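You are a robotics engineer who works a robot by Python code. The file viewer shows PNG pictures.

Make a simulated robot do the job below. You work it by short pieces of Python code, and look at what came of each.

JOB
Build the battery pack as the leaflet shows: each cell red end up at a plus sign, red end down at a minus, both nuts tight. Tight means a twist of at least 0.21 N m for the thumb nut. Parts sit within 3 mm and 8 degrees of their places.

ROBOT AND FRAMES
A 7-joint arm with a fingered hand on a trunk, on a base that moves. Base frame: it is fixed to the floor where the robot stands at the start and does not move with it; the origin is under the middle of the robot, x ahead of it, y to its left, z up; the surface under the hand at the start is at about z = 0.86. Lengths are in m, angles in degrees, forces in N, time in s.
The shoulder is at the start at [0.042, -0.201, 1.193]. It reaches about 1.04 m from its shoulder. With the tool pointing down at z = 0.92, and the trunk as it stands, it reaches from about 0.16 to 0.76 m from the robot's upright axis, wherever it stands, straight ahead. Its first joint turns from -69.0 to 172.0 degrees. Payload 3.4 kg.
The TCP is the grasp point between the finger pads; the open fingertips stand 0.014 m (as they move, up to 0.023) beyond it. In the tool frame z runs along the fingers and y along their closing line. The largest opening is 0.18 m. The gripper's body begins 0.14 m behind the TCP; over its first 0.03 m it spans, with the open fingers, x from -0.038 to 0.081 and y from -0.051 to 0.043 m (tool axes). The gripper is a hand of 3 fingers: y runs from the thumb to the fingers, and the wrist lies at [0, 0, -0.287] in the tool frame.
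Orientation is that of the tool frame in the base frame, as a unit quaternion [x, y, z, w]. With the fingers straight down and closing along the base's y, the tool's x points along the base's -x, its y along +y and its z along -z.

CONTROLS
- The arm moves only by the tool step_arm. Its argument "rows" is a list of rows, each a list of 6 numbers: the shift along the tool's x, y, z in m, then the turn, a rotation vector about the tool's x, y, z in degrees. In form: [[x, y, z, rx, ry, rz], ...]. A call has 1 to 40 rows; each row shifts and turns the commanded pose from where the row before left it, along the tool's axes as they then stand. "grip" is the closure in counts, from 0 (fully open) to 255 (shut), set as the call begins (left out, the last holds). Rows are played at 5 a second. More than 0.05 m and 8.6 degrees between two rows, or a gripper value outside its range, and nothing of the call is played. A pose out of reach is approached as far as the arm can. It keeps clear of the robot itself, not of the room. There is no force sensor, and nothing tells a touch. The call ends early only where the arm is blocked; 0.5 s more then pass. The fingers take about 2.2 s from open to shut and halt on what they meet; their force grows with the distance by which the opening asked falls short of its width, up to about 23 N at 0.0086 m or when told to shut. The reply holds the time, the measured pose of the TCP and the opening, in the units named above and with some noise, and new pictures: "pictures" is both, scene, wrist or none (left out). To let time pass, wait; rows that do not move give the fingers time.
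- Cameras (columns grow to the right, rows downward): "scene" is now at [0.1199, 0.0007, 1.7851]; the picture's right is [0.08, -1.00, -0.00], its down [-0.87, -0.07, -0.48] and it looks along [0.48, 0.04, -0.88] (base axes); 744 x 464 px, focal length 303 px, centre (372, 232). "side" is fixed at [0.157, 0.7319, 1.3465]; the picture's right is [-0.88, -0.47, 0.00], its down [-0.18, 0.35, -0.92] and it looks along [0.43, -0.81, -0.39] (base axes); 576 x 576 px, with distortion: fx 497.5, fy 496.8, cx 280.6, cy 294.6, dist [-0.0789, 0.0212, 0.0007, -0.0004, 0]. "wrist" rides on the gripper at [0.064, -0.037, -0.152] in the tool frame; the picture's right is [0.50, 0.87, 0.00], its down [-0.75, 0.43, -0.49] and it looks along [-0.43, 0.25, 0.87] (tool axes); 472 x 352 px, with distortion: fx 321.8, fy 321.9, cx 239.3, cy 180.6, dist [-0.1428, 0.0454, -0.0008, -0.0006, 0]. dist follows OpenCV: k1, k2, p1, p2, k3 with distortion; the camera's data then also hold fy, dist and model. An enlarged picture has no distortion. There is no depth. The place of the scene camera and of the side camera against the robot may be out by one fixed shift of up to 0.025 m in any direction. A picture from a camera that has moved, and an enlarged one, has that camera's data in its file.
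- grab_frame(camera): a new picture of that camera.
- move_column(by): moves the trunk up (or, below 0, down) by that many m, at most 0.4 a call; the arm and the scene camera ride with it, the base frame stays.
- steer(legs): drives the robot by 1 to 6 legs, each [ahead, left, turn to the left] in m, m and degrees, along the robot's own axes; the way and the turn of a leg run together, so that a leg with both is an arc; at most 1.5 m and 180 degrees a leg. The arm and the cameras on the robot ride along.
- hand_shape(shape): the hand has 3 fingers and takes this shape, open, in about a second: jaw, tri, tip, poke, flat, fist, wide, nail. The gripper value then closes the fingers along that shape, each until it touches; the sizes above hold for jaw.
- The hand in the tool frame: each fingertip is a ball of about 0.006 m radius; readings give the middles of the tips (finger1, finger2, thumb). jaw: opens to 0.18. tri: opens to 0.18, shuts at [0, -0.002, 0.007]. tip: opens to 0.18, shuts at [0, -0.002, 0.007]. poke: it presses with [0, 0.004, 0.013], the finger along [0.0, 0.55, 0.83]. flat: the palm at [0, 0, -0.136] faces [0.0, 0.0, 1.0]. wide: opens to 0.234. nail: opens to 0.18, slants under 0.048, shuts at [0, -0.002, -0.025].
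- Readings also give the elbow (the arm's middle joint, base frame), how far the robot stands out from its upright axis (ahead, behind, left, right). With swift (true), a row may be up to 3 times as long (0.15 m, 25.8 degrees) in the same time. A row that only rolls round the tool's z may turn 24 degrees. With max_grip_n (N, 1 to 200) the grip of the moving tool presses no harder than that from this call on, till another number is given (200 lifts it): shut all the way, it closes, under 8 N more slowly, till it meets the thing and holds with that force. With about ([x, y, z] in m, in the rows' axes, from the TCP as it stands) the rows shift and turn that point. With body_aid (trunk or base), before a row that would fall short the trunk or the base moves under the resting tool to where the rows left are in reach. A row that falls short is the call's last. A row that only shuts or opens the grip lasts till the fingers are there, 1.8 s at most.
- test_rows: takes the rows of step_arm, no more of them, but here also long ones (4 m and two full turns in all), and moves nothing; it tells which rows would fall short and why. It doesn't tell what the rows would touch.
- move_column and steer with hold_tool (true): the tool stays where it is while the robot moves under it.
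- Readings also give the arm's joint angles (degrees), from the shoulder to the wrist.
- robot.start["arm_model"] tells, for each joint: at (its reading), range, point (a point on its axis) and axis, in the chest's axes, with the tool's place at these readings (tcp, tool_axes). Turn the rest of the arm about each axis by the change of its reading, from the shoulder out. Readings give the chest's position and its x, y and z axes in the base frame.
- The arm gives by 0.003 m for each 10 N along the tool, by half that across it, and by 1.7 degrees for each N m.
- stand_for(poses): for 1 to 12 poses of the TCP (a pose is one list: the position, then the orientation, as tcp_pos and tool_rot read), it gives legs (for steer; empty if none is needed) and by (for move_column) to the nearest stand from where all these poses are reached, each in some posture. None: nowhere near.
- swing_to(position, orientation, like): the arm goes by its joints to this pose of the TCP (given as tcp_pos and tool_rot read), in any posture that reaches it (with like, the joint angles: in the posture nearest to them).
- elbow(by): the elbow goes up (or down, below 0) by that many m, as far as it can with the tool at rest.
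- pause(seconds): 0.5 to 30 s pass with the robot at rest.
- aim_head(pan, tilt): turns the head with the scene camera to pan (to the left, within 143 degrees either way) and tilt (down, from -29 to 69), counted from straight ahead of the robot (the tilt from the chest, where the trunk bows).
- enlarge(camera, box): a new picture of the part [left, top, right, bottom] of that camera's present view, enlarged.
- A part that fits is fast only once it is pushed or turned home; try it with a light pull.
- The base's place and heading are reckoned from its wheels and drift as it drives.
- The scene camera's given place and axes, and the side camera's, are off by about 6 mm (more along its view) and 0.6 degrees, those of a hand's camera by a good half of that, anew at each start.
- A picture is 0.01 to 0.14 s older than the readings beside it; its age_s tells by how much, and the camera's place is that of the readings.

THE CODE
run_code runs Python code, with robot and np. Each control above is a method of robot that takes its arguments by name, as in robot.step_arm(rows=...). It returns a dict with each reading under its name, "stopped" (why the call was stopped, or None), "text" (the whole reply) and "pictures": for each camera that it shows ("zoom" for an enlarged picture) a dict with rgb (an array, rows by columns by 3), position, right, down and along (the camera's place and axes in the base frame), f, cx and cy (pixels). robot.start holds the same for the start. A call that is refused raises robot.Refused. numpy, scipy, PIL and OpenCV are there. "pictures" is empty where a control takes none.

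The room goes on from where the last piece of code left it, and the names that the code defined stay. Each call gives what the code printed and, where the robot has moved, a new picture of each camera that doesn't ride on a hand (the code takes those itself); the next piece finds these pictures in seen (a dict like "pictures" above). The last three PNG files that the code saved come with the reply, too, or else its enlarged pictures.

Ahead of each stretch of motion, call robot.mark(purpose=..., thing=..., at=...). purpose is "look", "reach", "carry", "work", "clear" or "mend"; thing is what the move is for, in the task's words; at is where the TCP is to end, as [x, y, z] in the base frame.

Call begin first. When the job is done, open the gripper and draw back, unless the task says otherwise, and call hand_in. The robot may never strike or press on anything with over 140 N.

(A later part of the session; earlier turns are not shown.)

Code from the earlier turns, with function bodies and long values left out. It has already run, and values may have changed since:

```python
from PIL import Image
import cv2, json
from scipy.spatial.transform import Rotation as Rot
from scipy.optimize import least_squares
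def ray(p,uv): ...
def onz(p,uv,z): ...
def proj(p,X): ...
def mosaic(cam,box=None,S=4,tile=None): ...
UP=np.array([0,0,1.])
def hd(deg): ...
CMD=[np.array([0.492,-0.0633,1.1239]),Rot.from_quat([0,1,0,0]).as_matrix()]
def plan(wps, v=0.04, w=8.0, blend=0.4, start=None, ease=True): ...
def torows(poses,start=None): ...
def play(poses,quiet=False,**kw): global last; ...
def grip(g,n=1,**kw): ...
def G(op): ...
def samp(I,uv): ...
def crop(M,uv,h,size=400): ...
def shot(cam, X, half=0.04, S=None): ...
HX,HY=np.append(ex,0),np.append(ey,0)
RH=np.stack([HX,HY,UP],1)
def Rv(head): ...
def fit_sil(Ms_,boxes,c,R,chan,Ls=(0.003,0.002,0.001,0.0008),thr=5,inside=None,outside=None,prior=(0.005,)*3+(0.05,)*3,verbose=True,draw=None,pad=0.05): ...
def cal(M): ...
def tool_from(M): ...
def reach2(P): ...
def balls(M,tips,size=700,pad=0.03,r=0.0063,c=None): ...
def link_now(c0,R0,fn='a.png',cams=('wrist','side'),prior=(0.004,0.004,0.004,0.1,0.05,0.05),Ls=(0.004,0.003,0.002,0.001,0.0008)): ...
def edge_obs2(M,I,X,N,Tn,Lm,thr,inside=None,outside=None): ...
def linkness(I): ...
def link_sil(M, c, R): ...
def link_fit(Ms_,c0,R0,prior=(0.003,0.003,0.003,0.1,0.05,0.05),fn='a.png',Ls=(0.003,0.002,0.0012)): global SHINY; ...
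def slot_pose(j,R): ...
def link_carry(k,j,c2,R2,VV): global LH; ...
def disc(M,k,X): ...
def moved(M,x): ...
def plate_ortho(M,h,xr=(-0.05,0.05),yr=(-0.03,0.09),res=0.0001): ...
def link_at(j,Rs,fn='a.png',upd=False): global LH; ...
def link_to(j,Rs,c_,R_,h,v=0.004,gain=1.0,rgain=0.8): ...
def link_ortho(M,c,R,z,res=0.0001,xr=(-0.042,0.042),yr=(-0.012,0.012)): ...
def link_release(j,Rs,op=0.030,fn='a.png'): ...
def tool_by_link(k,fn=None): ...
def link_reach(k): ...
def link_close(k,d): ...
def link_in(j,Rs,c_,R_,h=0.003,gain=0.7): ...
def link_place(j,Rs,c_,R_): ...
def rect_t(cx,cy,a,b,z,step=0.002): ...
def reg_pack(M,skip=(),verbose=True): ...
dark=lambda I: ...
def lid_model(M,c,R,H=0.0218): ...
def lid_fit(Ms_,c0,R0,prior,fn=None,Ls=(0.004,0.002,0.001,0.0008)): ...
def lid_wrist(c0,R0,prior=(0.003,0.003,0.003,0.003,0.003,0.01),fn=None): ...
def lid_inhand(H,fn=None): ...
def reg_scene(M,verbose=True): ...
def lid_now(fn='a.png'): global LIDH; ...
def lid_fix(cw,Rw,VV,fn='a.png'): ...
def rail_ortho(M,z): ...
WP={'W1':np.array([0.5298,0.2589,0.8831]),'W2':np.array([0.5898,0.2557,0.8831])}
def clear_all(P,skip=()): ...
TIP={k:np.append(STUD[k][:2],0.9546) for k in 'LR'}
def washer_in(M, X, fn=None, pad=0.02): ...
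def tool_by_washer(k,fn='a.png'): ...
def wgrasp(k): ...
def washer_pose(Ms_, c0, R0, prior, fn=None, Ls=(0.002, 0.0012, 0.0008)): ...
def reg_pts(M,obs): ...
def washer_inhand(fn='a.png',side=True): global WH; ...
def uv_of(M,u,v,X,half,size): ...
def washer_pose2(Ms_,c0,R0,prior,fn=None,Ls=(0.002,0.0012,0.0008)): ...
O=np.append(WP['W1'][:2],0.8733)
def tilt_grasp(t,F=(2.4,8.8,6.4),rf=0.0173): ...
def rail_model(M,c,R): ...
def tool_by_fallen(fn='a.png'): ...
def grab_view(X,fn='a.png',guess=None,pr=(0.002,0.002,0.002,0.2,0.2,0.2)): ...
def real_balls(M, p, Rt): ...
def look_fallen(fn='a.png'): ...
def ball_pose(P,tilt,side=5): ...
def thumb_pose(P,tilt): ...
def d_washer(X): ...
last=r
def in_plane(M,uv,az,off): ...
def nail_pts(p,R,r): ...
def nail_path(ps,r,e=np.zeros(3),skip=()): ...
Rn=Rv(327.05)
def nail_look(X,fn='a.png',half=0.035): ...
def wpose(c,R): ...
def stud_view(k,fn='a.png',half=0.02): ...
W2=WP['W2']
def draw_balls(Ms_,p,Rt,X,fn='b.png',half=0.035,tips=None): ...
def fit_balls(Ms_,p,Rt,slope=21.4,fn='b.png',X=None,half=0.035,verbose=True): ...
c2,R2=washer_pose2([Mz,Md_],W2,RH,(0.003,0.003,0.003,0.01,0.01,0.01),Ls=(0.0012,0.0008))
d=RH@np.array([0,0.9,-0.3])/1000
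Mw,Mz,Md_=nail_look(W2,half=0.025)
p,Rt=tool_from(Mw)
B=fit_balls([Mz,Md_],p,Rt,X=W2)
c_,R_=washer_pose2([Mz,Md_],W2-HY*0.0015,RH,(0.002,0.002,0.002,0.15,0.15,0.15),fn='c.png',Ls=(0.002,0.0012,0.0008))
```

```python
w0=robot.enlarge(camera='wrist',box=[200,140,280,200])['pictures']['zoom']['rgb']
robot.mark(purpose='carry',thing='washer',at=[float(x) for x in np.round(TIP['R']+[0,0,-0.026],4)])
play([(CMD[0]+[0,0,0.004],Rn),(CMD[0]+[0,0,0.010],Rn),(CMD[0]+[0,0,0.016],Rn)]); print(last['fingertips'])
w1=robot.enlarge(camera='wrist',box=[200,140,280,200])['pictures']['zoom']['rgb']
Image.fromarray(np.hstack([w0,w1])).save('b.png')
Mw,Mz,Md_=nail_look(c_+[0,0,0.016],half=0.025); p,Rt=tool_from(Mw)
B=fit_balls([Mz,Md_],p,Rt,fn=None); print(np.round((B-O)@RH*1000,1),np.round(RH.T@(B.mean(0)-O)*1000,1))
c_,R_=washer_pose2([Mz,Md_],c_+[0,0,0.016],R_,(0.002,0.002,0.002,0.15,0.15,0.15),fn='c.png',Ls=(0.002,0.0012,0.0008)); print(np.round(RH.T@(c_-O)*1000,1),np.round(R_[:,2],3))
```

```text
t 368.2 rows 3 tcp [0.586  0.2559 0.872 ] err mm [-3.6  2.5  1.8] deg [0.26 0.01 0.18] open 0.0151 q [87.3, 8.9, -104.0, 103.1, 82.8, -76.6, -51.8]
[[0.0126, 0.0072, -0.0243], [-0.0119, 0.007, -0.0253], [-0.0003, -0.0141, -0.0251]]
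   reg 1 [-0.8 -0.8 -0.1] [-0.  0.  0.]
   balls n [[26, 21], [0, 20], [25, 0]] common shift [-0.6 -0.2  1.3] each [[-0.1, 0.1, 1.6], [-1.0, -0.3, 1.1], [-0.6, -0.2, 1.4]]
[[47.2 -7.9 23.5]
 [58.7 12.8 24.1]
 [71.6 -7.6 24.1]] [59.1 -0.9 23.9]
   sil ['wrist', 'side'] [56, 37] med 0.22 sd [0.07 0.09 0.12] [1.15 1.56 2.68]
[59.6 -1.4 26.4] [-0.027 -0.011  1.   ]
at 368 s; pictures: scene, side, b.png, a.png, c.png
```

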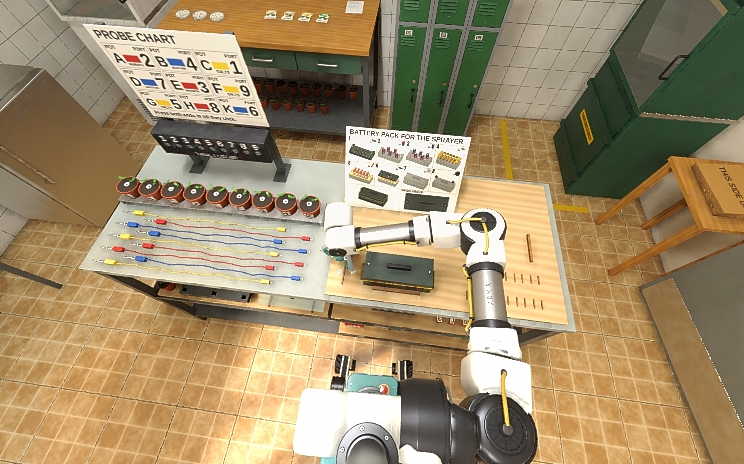

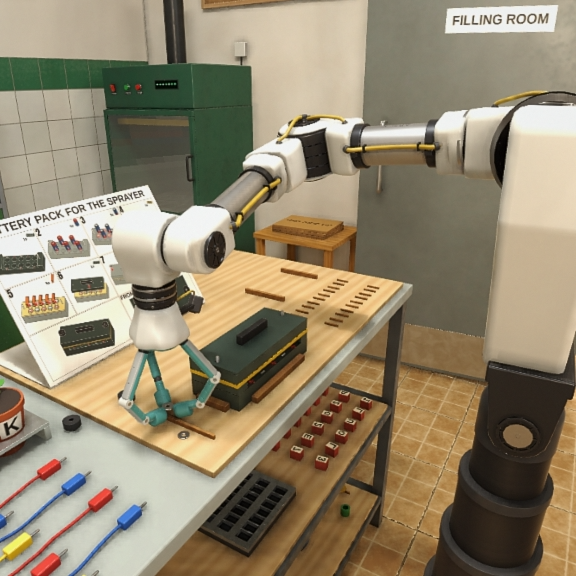

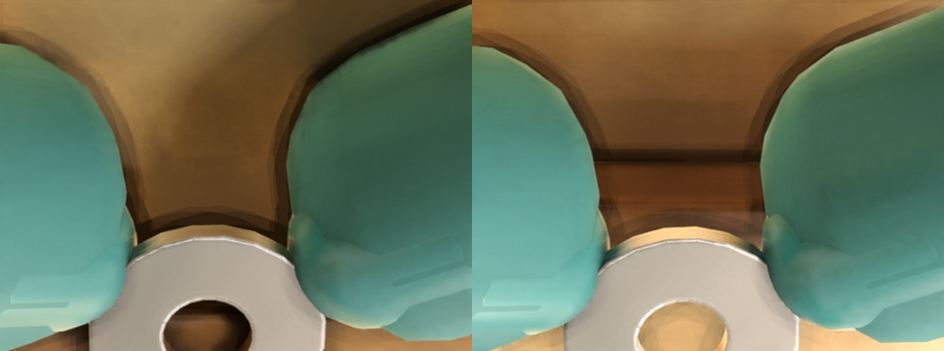

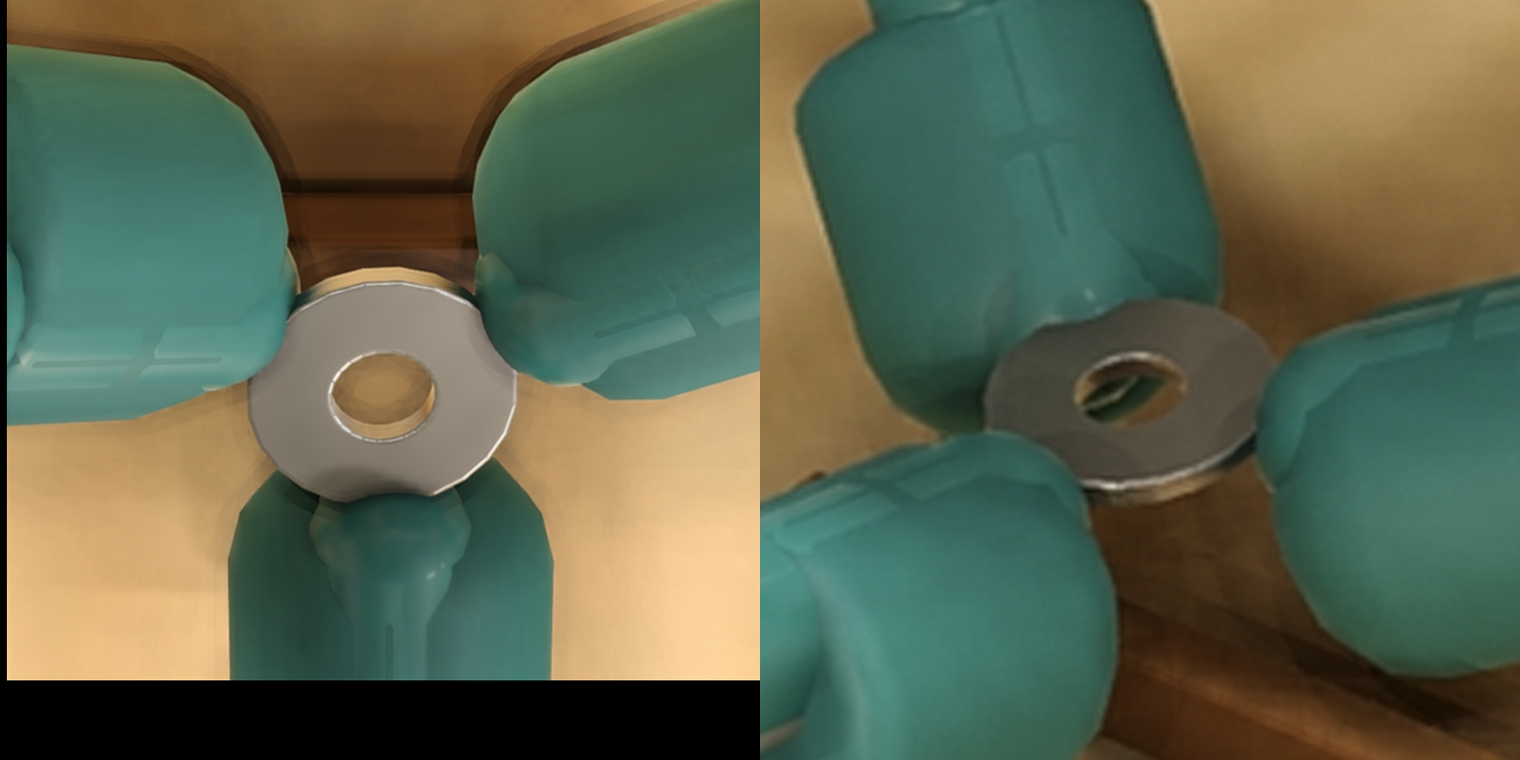

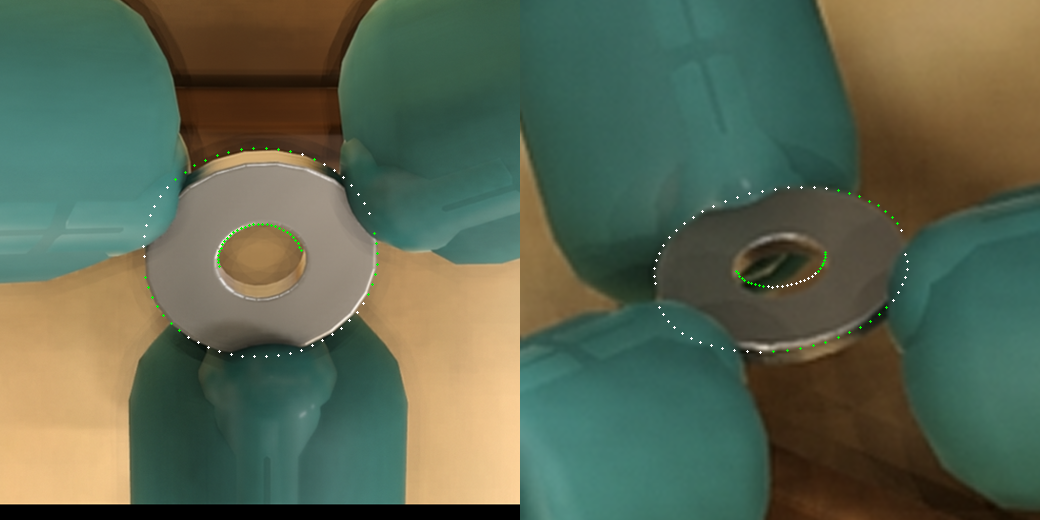

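```python
c_,R_=washer_pose2([Mz,Md_],c_,Rot.from_rotvec([-0.06,-0.04,0]).as_matrix(),(0.002,0.002,0.002,0.02,0.02,0.02),Ls=(0.0012,0.0008)); print(np.round(RH.T@(c_-O)*1000,1),np.round(R_[:,2],3))
WH=(Rt.T@(c_-p),Rt.T@R_); print(np.round(WH[0]*1000,1), 'vs CMD',np.round(CMD[1].T@(c_-CMD[0])*1000,1))
WC=CMD[1].T@(c_-CMD[0])
Rr=Rv(297.05)
def wpose(c,R): return (np.array(c)-R@WC,R)
tg=TIP['R']+[0,0,0.0066]
wp=[wpose(c_+[0.0,-0.008,0.088],Rv(324))+(0.022,),wpose([0.556,0.06,0.990],Rv(305))+(0.035,),wpose(tg+[0.001,0.004,0.018],Rr)+(0.03,),wpose(tg,Rr)+(0.008,)]
ps=plan(wp,v=0.02,blend=0.45); print(len(ps),nail_path(ps,0.014))
print([np.round((q+R@WC),3).tolist() for q,R in ps])
print(robot.test_rows(rows=torows(ps))['text'][:100])
```

```text
sil ['wrist', 'side'] [58, 42] med 0.19 sd [0.06 0.07 0.08] [0.77 0.89 1.15]
[59.5 -1.2 26. ] [-0.054  0.055  0.997]
[  0.6  -0.1 -28.3] vs CMD [ -0.8   1.  -29.1]
16 {'pack': 4.7, 'handle': 12.3, 'stud': 3.5, 'rail': 13.5}
[[0.589, 0.254, 0.91], [0.589, 0.252, 0.931], [0.589, 0.25, 0.952], [0.587, 0.237, 0.971], [0.583, 0.214, 0.982], [0.578, 0.184, 0.987], [0.572, 0.152, 0.989], [0.567, 0.119, 0.989], [0.561, 0.088, 0.989], [0.555, 0.057, 0.988], [0.55, 0.028, 0.986], [0.546, 0.002, 0.982], [0.542, -0.015, 0.978], [0.541, -0.024, 0.972], [0.54, -0.026, 0.965], [0.54, -0.027, 0.961]]
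every row is in reach
fingertips at the last pose, as now bent (base frame): [[0.524, -0.027, 0.957]
at 368 s; pictures: scene, side
```

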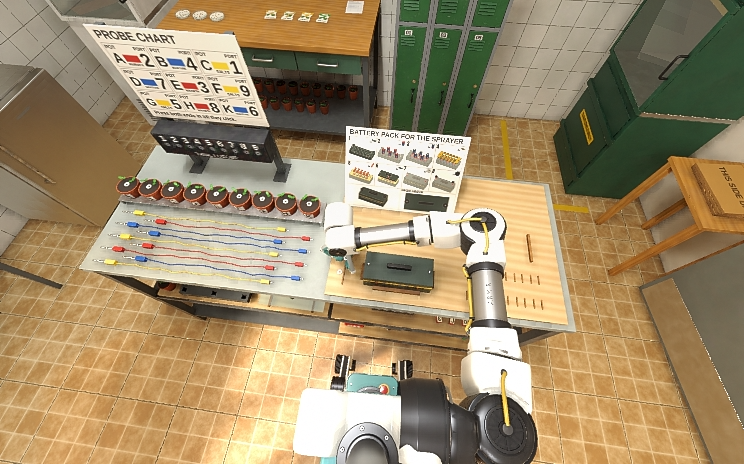

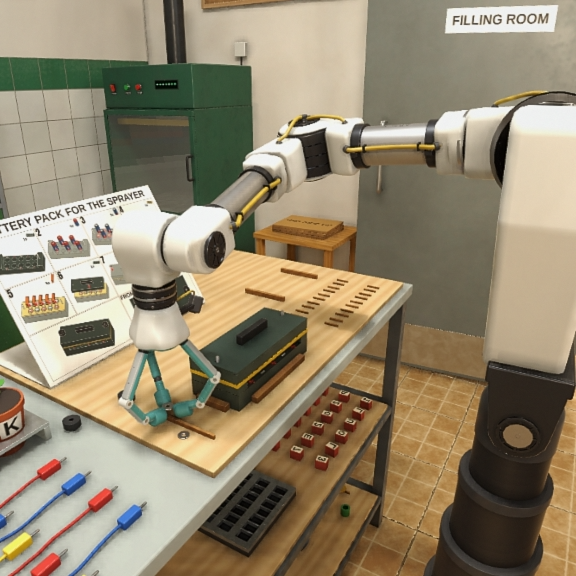

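```python
tg=TIP['R']+[0,0,0.008]
wp=[wpose(c_+[0.0,-0.008,0.088],Rv(324))+(0.022,),wpose([0.556,0.06,0.991],Rv(305))+(0.035,),wpose(tg+[0.001,0.004,0.017],Rr)+(0.03,),wpose(tg,Rr)+(0.008,)]
ps=plan(wp,v=0.02,blend=0.45)
robot.mark(purpose='carry',thing='washer',at=[float(x) for x in np.round(ps[-1][0]-[0,0,0.007],4)])
play(ps); print(last['fingertips'])
Mz,Md_=stud_view('R')
```

```text
t 371.7 rows 16 tcp [ 0.5375 -0.0278  0.9343] err mm [-2.3  0.2  0.8] deg [0.56 0.13 0.24] open 0.0088 q [93.5, 53.0, -103.7, 134.7, 82.7, -80.4, -35.4]
[[0.0084, 0.0047, -0.0244], [-0.0099, 0.0046, -0.0238], [0.0006, -0.0111, -0.0253]]
at 372 s; pictures: scene, side, a.png
```

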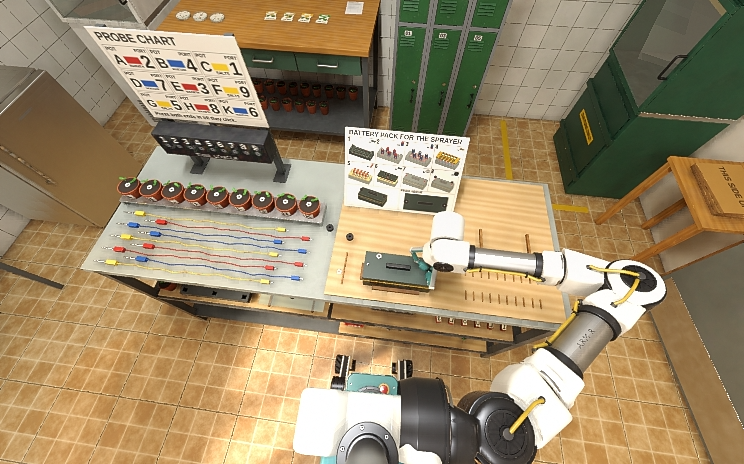

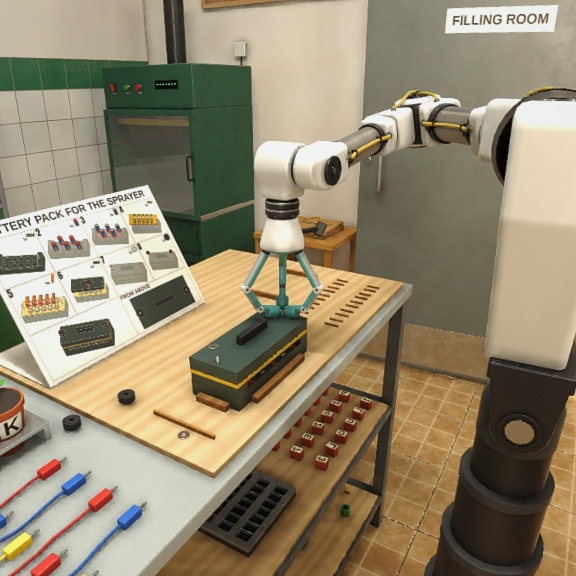

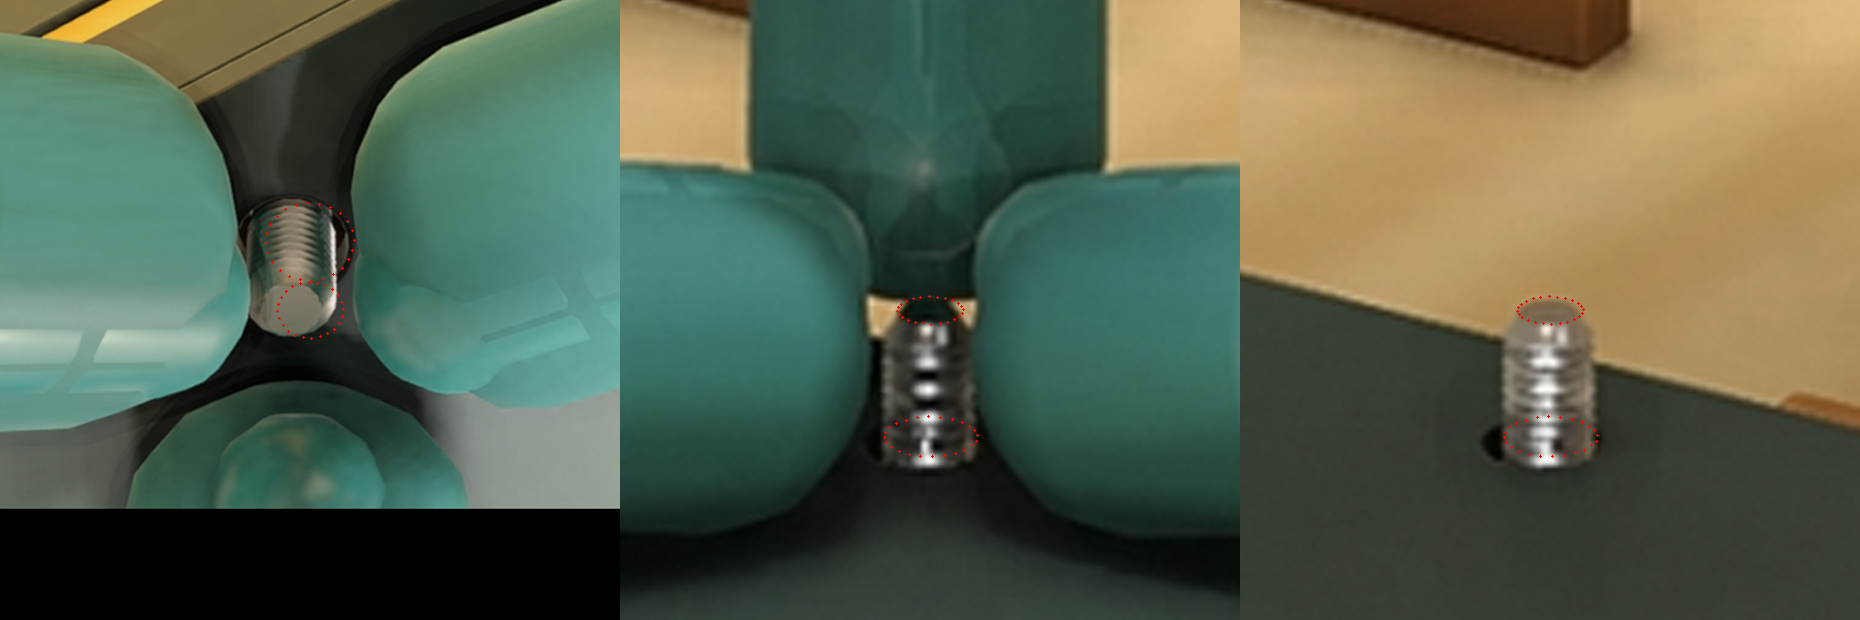

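```python
Md_=cal(shot('side',np.array([0.565,0.15,0.946]),0.05)); Image.fromarray(Md_['rgb']).save('a.png')
Msc=cal(shot('scene',np.array([0.565,0.15,0.946]),0.05)); Image.fromarray(Msc['rgb']).save('c.png')
I=Md_['rgb'].astype(np.float32); m=((I[...,0]>I[...,1]*0.97)&((I[...,2]+1)/(I[...,0]+1)>0.75)&(I.mean(2)>60)).astype(np.uint8); n,lab,st,ce=cv2.connectedComponentsWithStats(m)
for i in range(1,n):
    if st[i,4]>300: X=onz(Md_,st[i,:2]+st[i,2:4]/2,0.9463); print(st[i],np.round(X,4),np.round(RH.T@(X-TIP['L'])*1000,1))
```

```text
[   0    0  190  105 5162] [0.7066 0.0533 0.9463] [ 162.2 -111.5   -8.3]
[ 501    0   75   53 1158] [ 0.5906 -0.0295  0.9463] [  50.7 -200.2   -8.3]
[ 227  236   65   34 1445] [0.5837 0.1375 0.9463] [ 35.2 -33.8  -8.3]
[274 308  25  42 761] [0.5534 0.1684 0.9463] [ 3.3 -4.5 -8.3]
at 372 s; pictures: a.png, c.png
```

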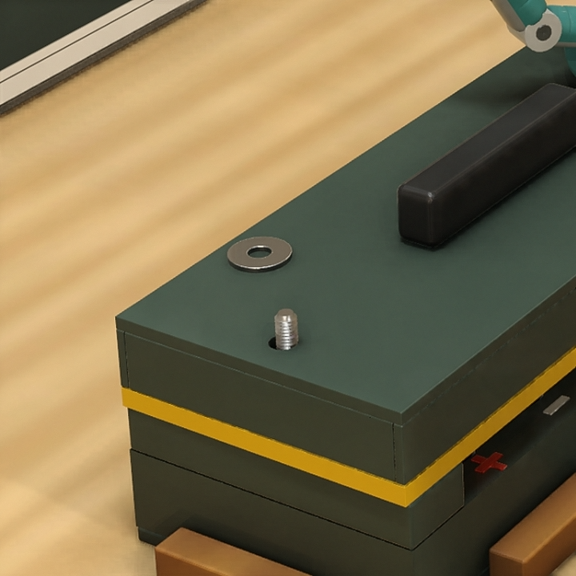

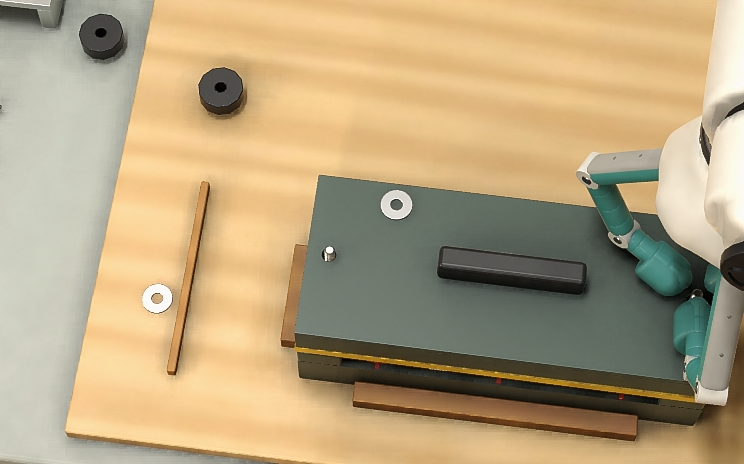

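```python
c_,R_=washer_pose2([Md_],np.array([0.5832,0.1382,0.9469]),RH,(0.003,0.003,0.0001,0.01,0.01,0.01),Ls=(0.002,0.0012,0.0008)); W2=c_.copy(); print(W2,np.round(RH.T@(W2-TIP['L'])*1000,1))
NZ=0.0203; LIDZ=0.9453; e0=np.array([0.0005,0.001,0])
pre=np.array([W2[0],W2[1],LIDZ+0.0045-NZ])-e0
wp=[(CMD[0]+[0.012,0.012,0.022],Rr,0.015),(pre+[-0.004,-0.02,0.028],Rr,0.035),(pre,Rr,0.012)]
ps=plan(wp,v=0.02,blend=0.45); print(len(ps),nail_path(ps,0.019,np.array([0,0,0.0025])),nail_path(ps[:2],0.012,np.array([0,0,0.0025])))
print([np.round(q+[0,0,NZ],3).tolist() for q,R in ps])
robot.mark(purpose='mend',thing='washer',at=[float(x) for x in np.round(pre-[0,0,0.006],4)])
play(ps,grip=G(0.0265),max_grip_n=200); print(last['fingertips'])
def lid_look(X,fn='a.png',half=0.03,known=None,k='L'):
    Mz=cal(mosaic('wrist',[175,120,305,240],6)); Md_=cal(shot('side',X,0.04))
    if known is not None:
        c,R=washer_pose2([Mz],known,RH,(0.004,0.004,0.00005,0.005,0.005,0.005),Ls=(0.003,0.002,0.0012,0.0008))
        Mz=dict(Mz); Mz['position']=Mz['position']+(known-c); print('   wrist shift',np.round((known-c)*1000,1))
    Image.fromarray(np.hstack([crop(M,proj(M,X)[0],half*M['f']/np.linalg.norm(X-M['position']),800)[0] for M in (Mz,Md_)])).save(fn)
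    return Mz,Md_
Mz,Md_=lid_look(W2,known=W2); p,Rt=tool_from(Mz)
B=fit_balls([Mz,Md_],p,Rt,X=W2); print(np.round((B-W2)@RH*1000,1),np.round(RH.T@(B.mean(0)-W2)*1000,1))
```

```text
sil ['side'] [38] med 0.3 sd [0.21 0.22 0.1 ] [0.56 0.55 0.57]
[0.5849 0.1359 0.9469] [ 36.4 -35.3  -7.7]
11 {'pack': 4.6, 'handle': 10.4, 'stud': 10.7} {'pack': 11.3, 'stud': 5.2}
[[0.543, -0.025, 0.959], [0.549, -0.018, 0.969], [0.554, -0.0, 0.974], [0.56, 0.024, 0.976], [0.567, 0.054, 0.977], [0.573, 0.081, 0.977], [0.577, 0.101, 0.975], [0.581, 0.117, 0.97], [0.582, 0.125, 0.963], [0.584, 0.132, 0.954], [0.584, 0.135, 0.95]]
t 374.3 rows 11 tcp [0.5819 0.1353 0.9303] err mm [-2.5  0.4  0.8] deg [0.17 0.28 0.36] open 0.0271 q [92.5, 27.0, -100.9, 118.4, 86.3, -80.3, -25.9]
[[0.0163, 0.01, -0.0248], [-0.0172, 0.0099, -0.0255], [-0.0006, -0.0197, -0.0252]]
   sil ['wrist'] [90] med 0.32 sd [0.07 0.08 0.05] [0.28 0.28 0.29]
   wrist shift [ 0.4 -1.7  0. ]
   balls n [[25, 5], [0, 20], [25, 0]] common shift [-0.4  0.4 -0.6] each [[-0.6, 0.2, -0.1], [-0.2, 0.9, -1.0], [-0.4, 0.1, -0.7]]
[[-18.2  -1.3   9. ]
 [ 11.2  16.2   8.8]
 [ 11.6 -18.5   8.5]] [ 1.5 -1.2  8.8]
at 374 s; pictures: scene, side, a.png, b.png
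```

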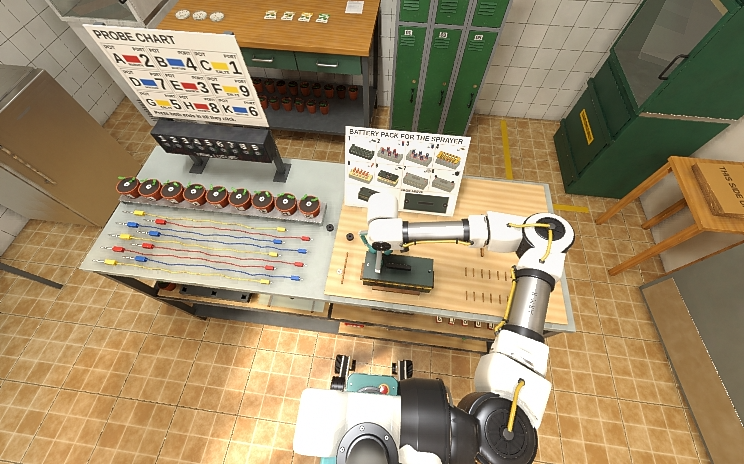

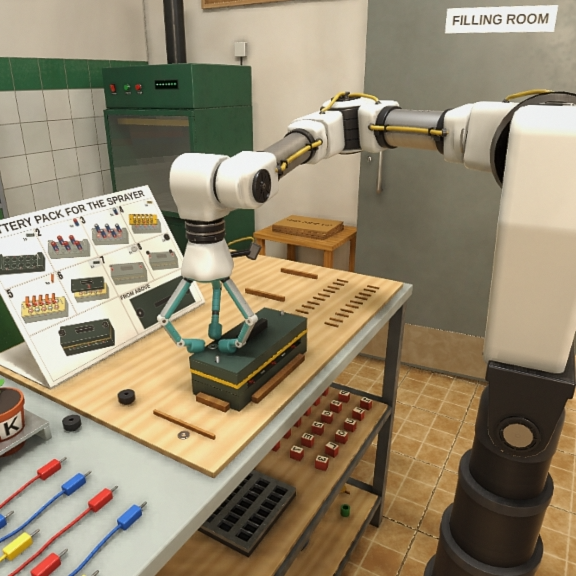

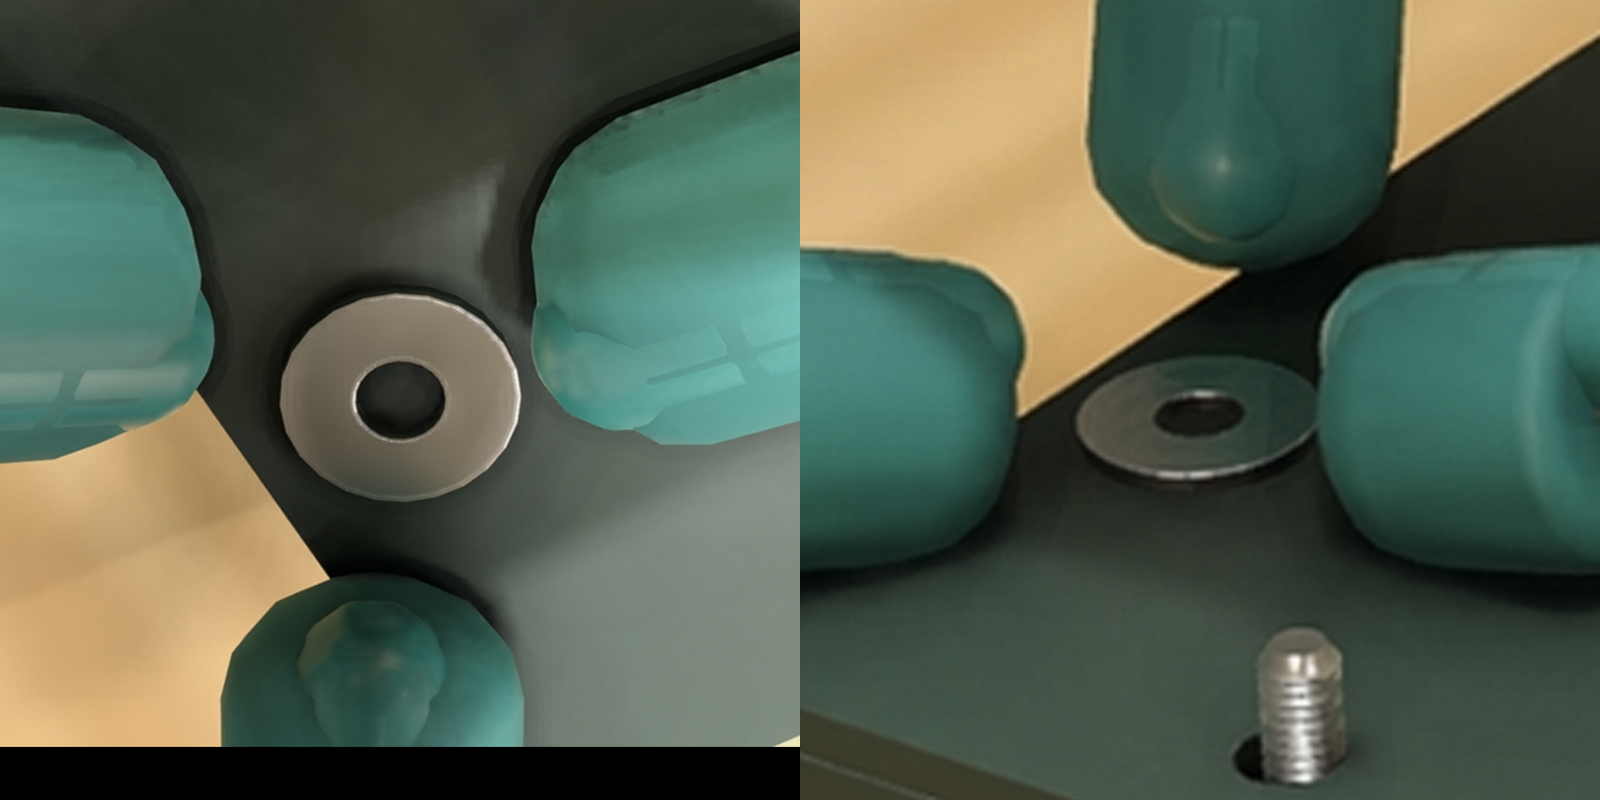

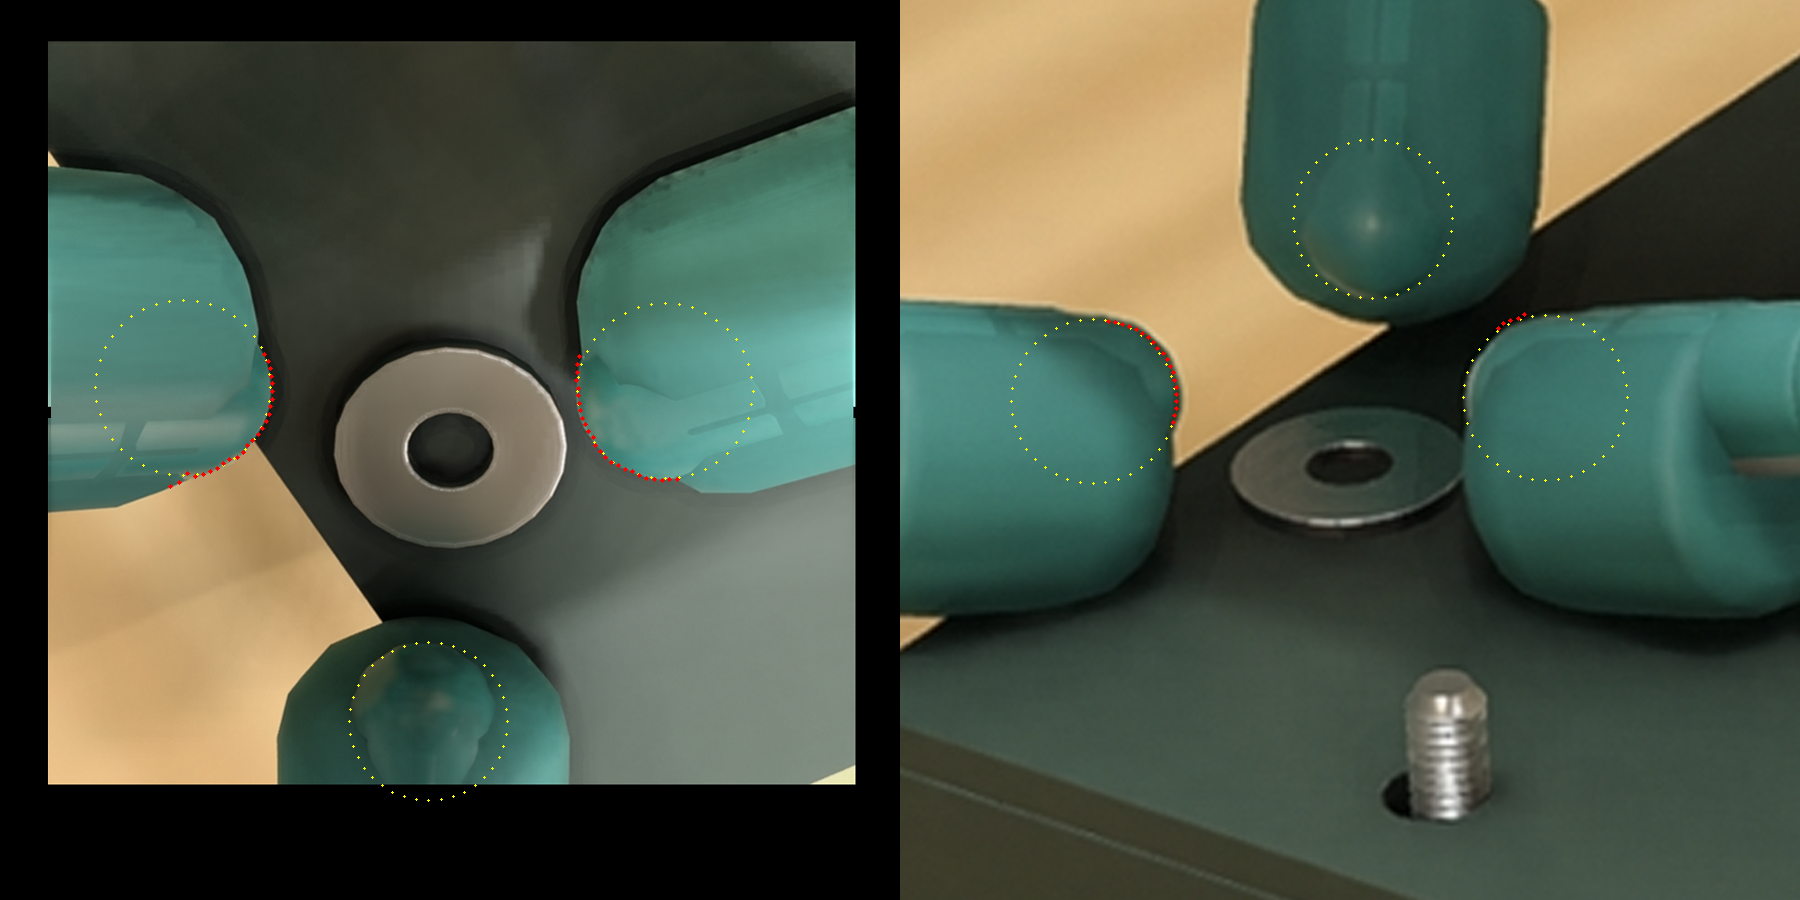

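```python
def washer_top(Ms_,c0,R0,prior,fn=None,Ls=(0.002,0.0012,0.0008),pad=0.02):
    def model(M,c,R):
        th=np.linspace(0,2*np.pi,60,endpoint=False); e=np.stack([np.cos(th),np.sin(th),0*th],1); t=np.stack([-np.sin(th),np.cos(th),0*th],1)
        return np.vstack([0.009*e,0.00325*e]),np.vstack([e,-e]),np.vstack([t,t])
    return fit_sil(Ms_,model,c0,R0,lambda I:I,Ls=Ls,thr=3,inside=lambda C:C[:,0]>0.6*C[:,1],outside=lambda C:C[:,0]>0.6*C[:,1],prior=prior,draw=fn,pad=pad)
c_,R_=washer_top([Md_],np.array([0.584,0.1378,0.9469]),RH,(0.003,0.003,0.00005,0.005,0.005,0.005),fn='a.png'); W2=c_.copy(); print(W2,np.round(RH.T@(W2-TIP['L'])*1000,1))
def reg_on(Mz,X,fn=None):
    c,R=washer_top([Mz],X,RH,(0.004,0.004,0.00005,0.005,0.005,0.005),Ls=(0.003,0.002,0.0012,0.0008),fn=fn)
    M=dict(Mz); M['position']=M['position']+(X-c); print('   wrist shift',np.round((X-c)*1000,1)); return M
Mz=reg_on(Mz,W2,'c.png'); p,Rt=tool_from(Mz)
B=fit_balls([Mz,Md_],p,Rt,X=W2); print(np.round((B-W2)@RH*1000,1),np.round(RH.T@(B.mean(0)-W2)*1000,1),'ball-CMD',np.round((B.mean(0)-CMD[0])*1000,1))
```

```text
sil ['side'] [112] med 0.22 sd [0.09 0.11 0.05] [0.26 0.26 0.29]
[0.5836 0.1379 0.9469] [ 35.  -33.4  -7.7]
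   sil ['wrist'] [120] med 0.2 sd [0.05 0.06 0.05] [0.27 0.28 0.29]
   wrist shift [-1.3  1.9 -0. ]
   balls n [[25, 5], [0, 20], [25, 0]] common shift [-0.6 -0.   0.5] each [[-0.9, -0.3, 0.9], [-0.2, 0.6, 0.1], [-0.7, -0.3, 0.3]]
[[-18.4  -1.9  10.1]
 [ 11.2  15.9   9.9]
 [ 11.3 -18.9   9.6]] [ 1.4 -1.6  9.8] ball-CMD [ 0.5  1.3 27.2]
at 374 s; pictures: a.png, c.png, b.png
```

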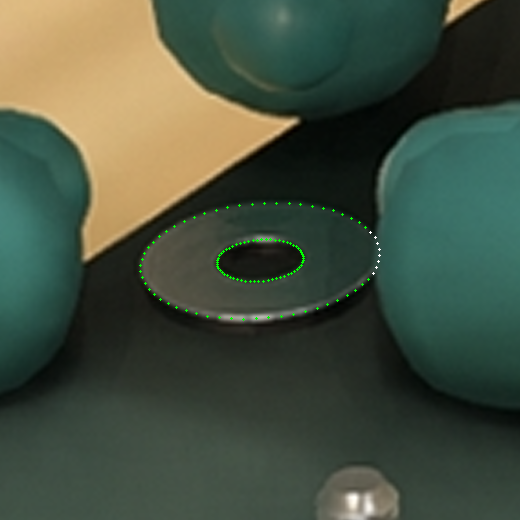

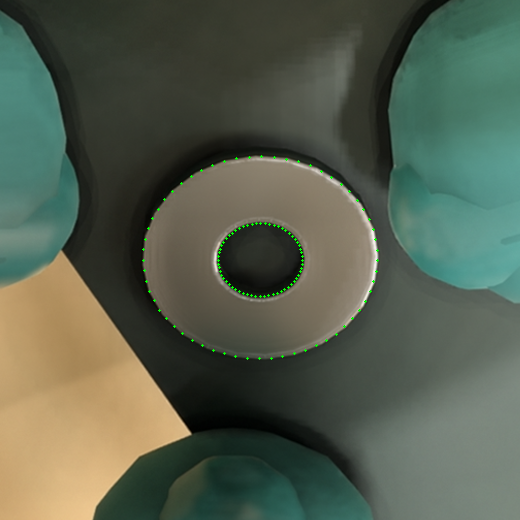

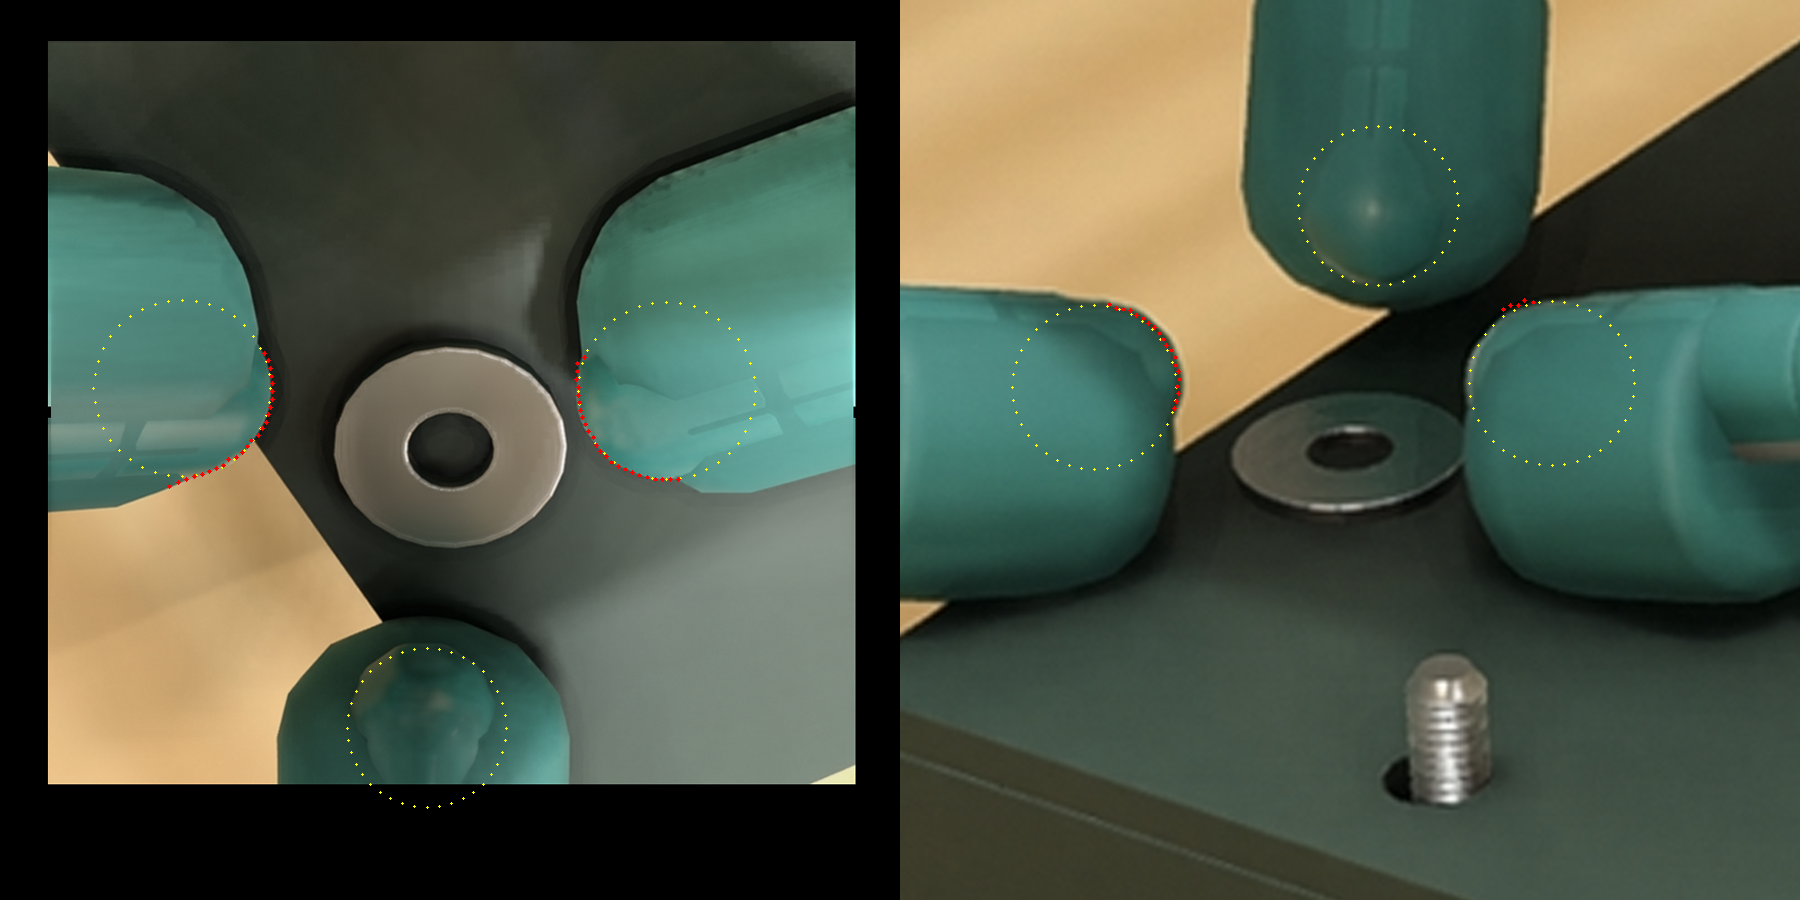

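```python
d=RH@np.array([-1.4,1.3,0])/1000; c0=CMD[0].copy()
play([(c0+d+[0,0,-0.002],Rr),(c0+d+[0,0,-0.0042],Rr),(c0+d+[0,0,-0.0058],Rr)]); print(last['fingertips'])
Mz,Md_=lid_look(W2); Mz=reg_on(Mz,W2); p,Rt=tool_from(Mz)
B=fit_balls([Mz,Md_],p,Rt,X=W2); print(np.round((B-W2)@RH*1000,1),np.round(RH.T@(B.mean(0)-W2)*1000,1),'ball-CMD',np.round((B.mean(0)-CMD[0])*1000,1))
PRE=(Mz,Md_)
```

```text
t 375.4 rows 3 tcp [0.5778 0.136  0.9255] err mm [-5.2 -0.3  1.8] deg [0.2  0.17 0.38] open 0.0273 q [92.0, 26.8, -101.2, 118.6, 85.5, -80.0, -25.3]
[[0.0163, 0.01, -0.0248], [-0.0172, 0.0099, -0.0255], [0.0, -0.0194, -0.0259]]
   sil ['wrist'] [120] med 0.2 sd [0.05 0.06 0.05] [0.27 0.28 0.29]
   wrist shift [-0.5  1.   0. ]
   balls n [[25, 10], [0, 20], [25, 0]] common shift [-0.6 -0.   0.5] each [[-0.7, -0.1, 0.3], [-0.5, -0.1, 0.6], [-0.5, 0.1, 0.6]]
[[-20.2   0.2   3.5]
 [  9.   17.1   4.5]
 [  9.  -16.7   4.8]] [-0.8  0.2  4.3] ball-CMD [-0.2  1.8 27.5]
at 375 s; pictures: scene, side, a.png, b.png
```

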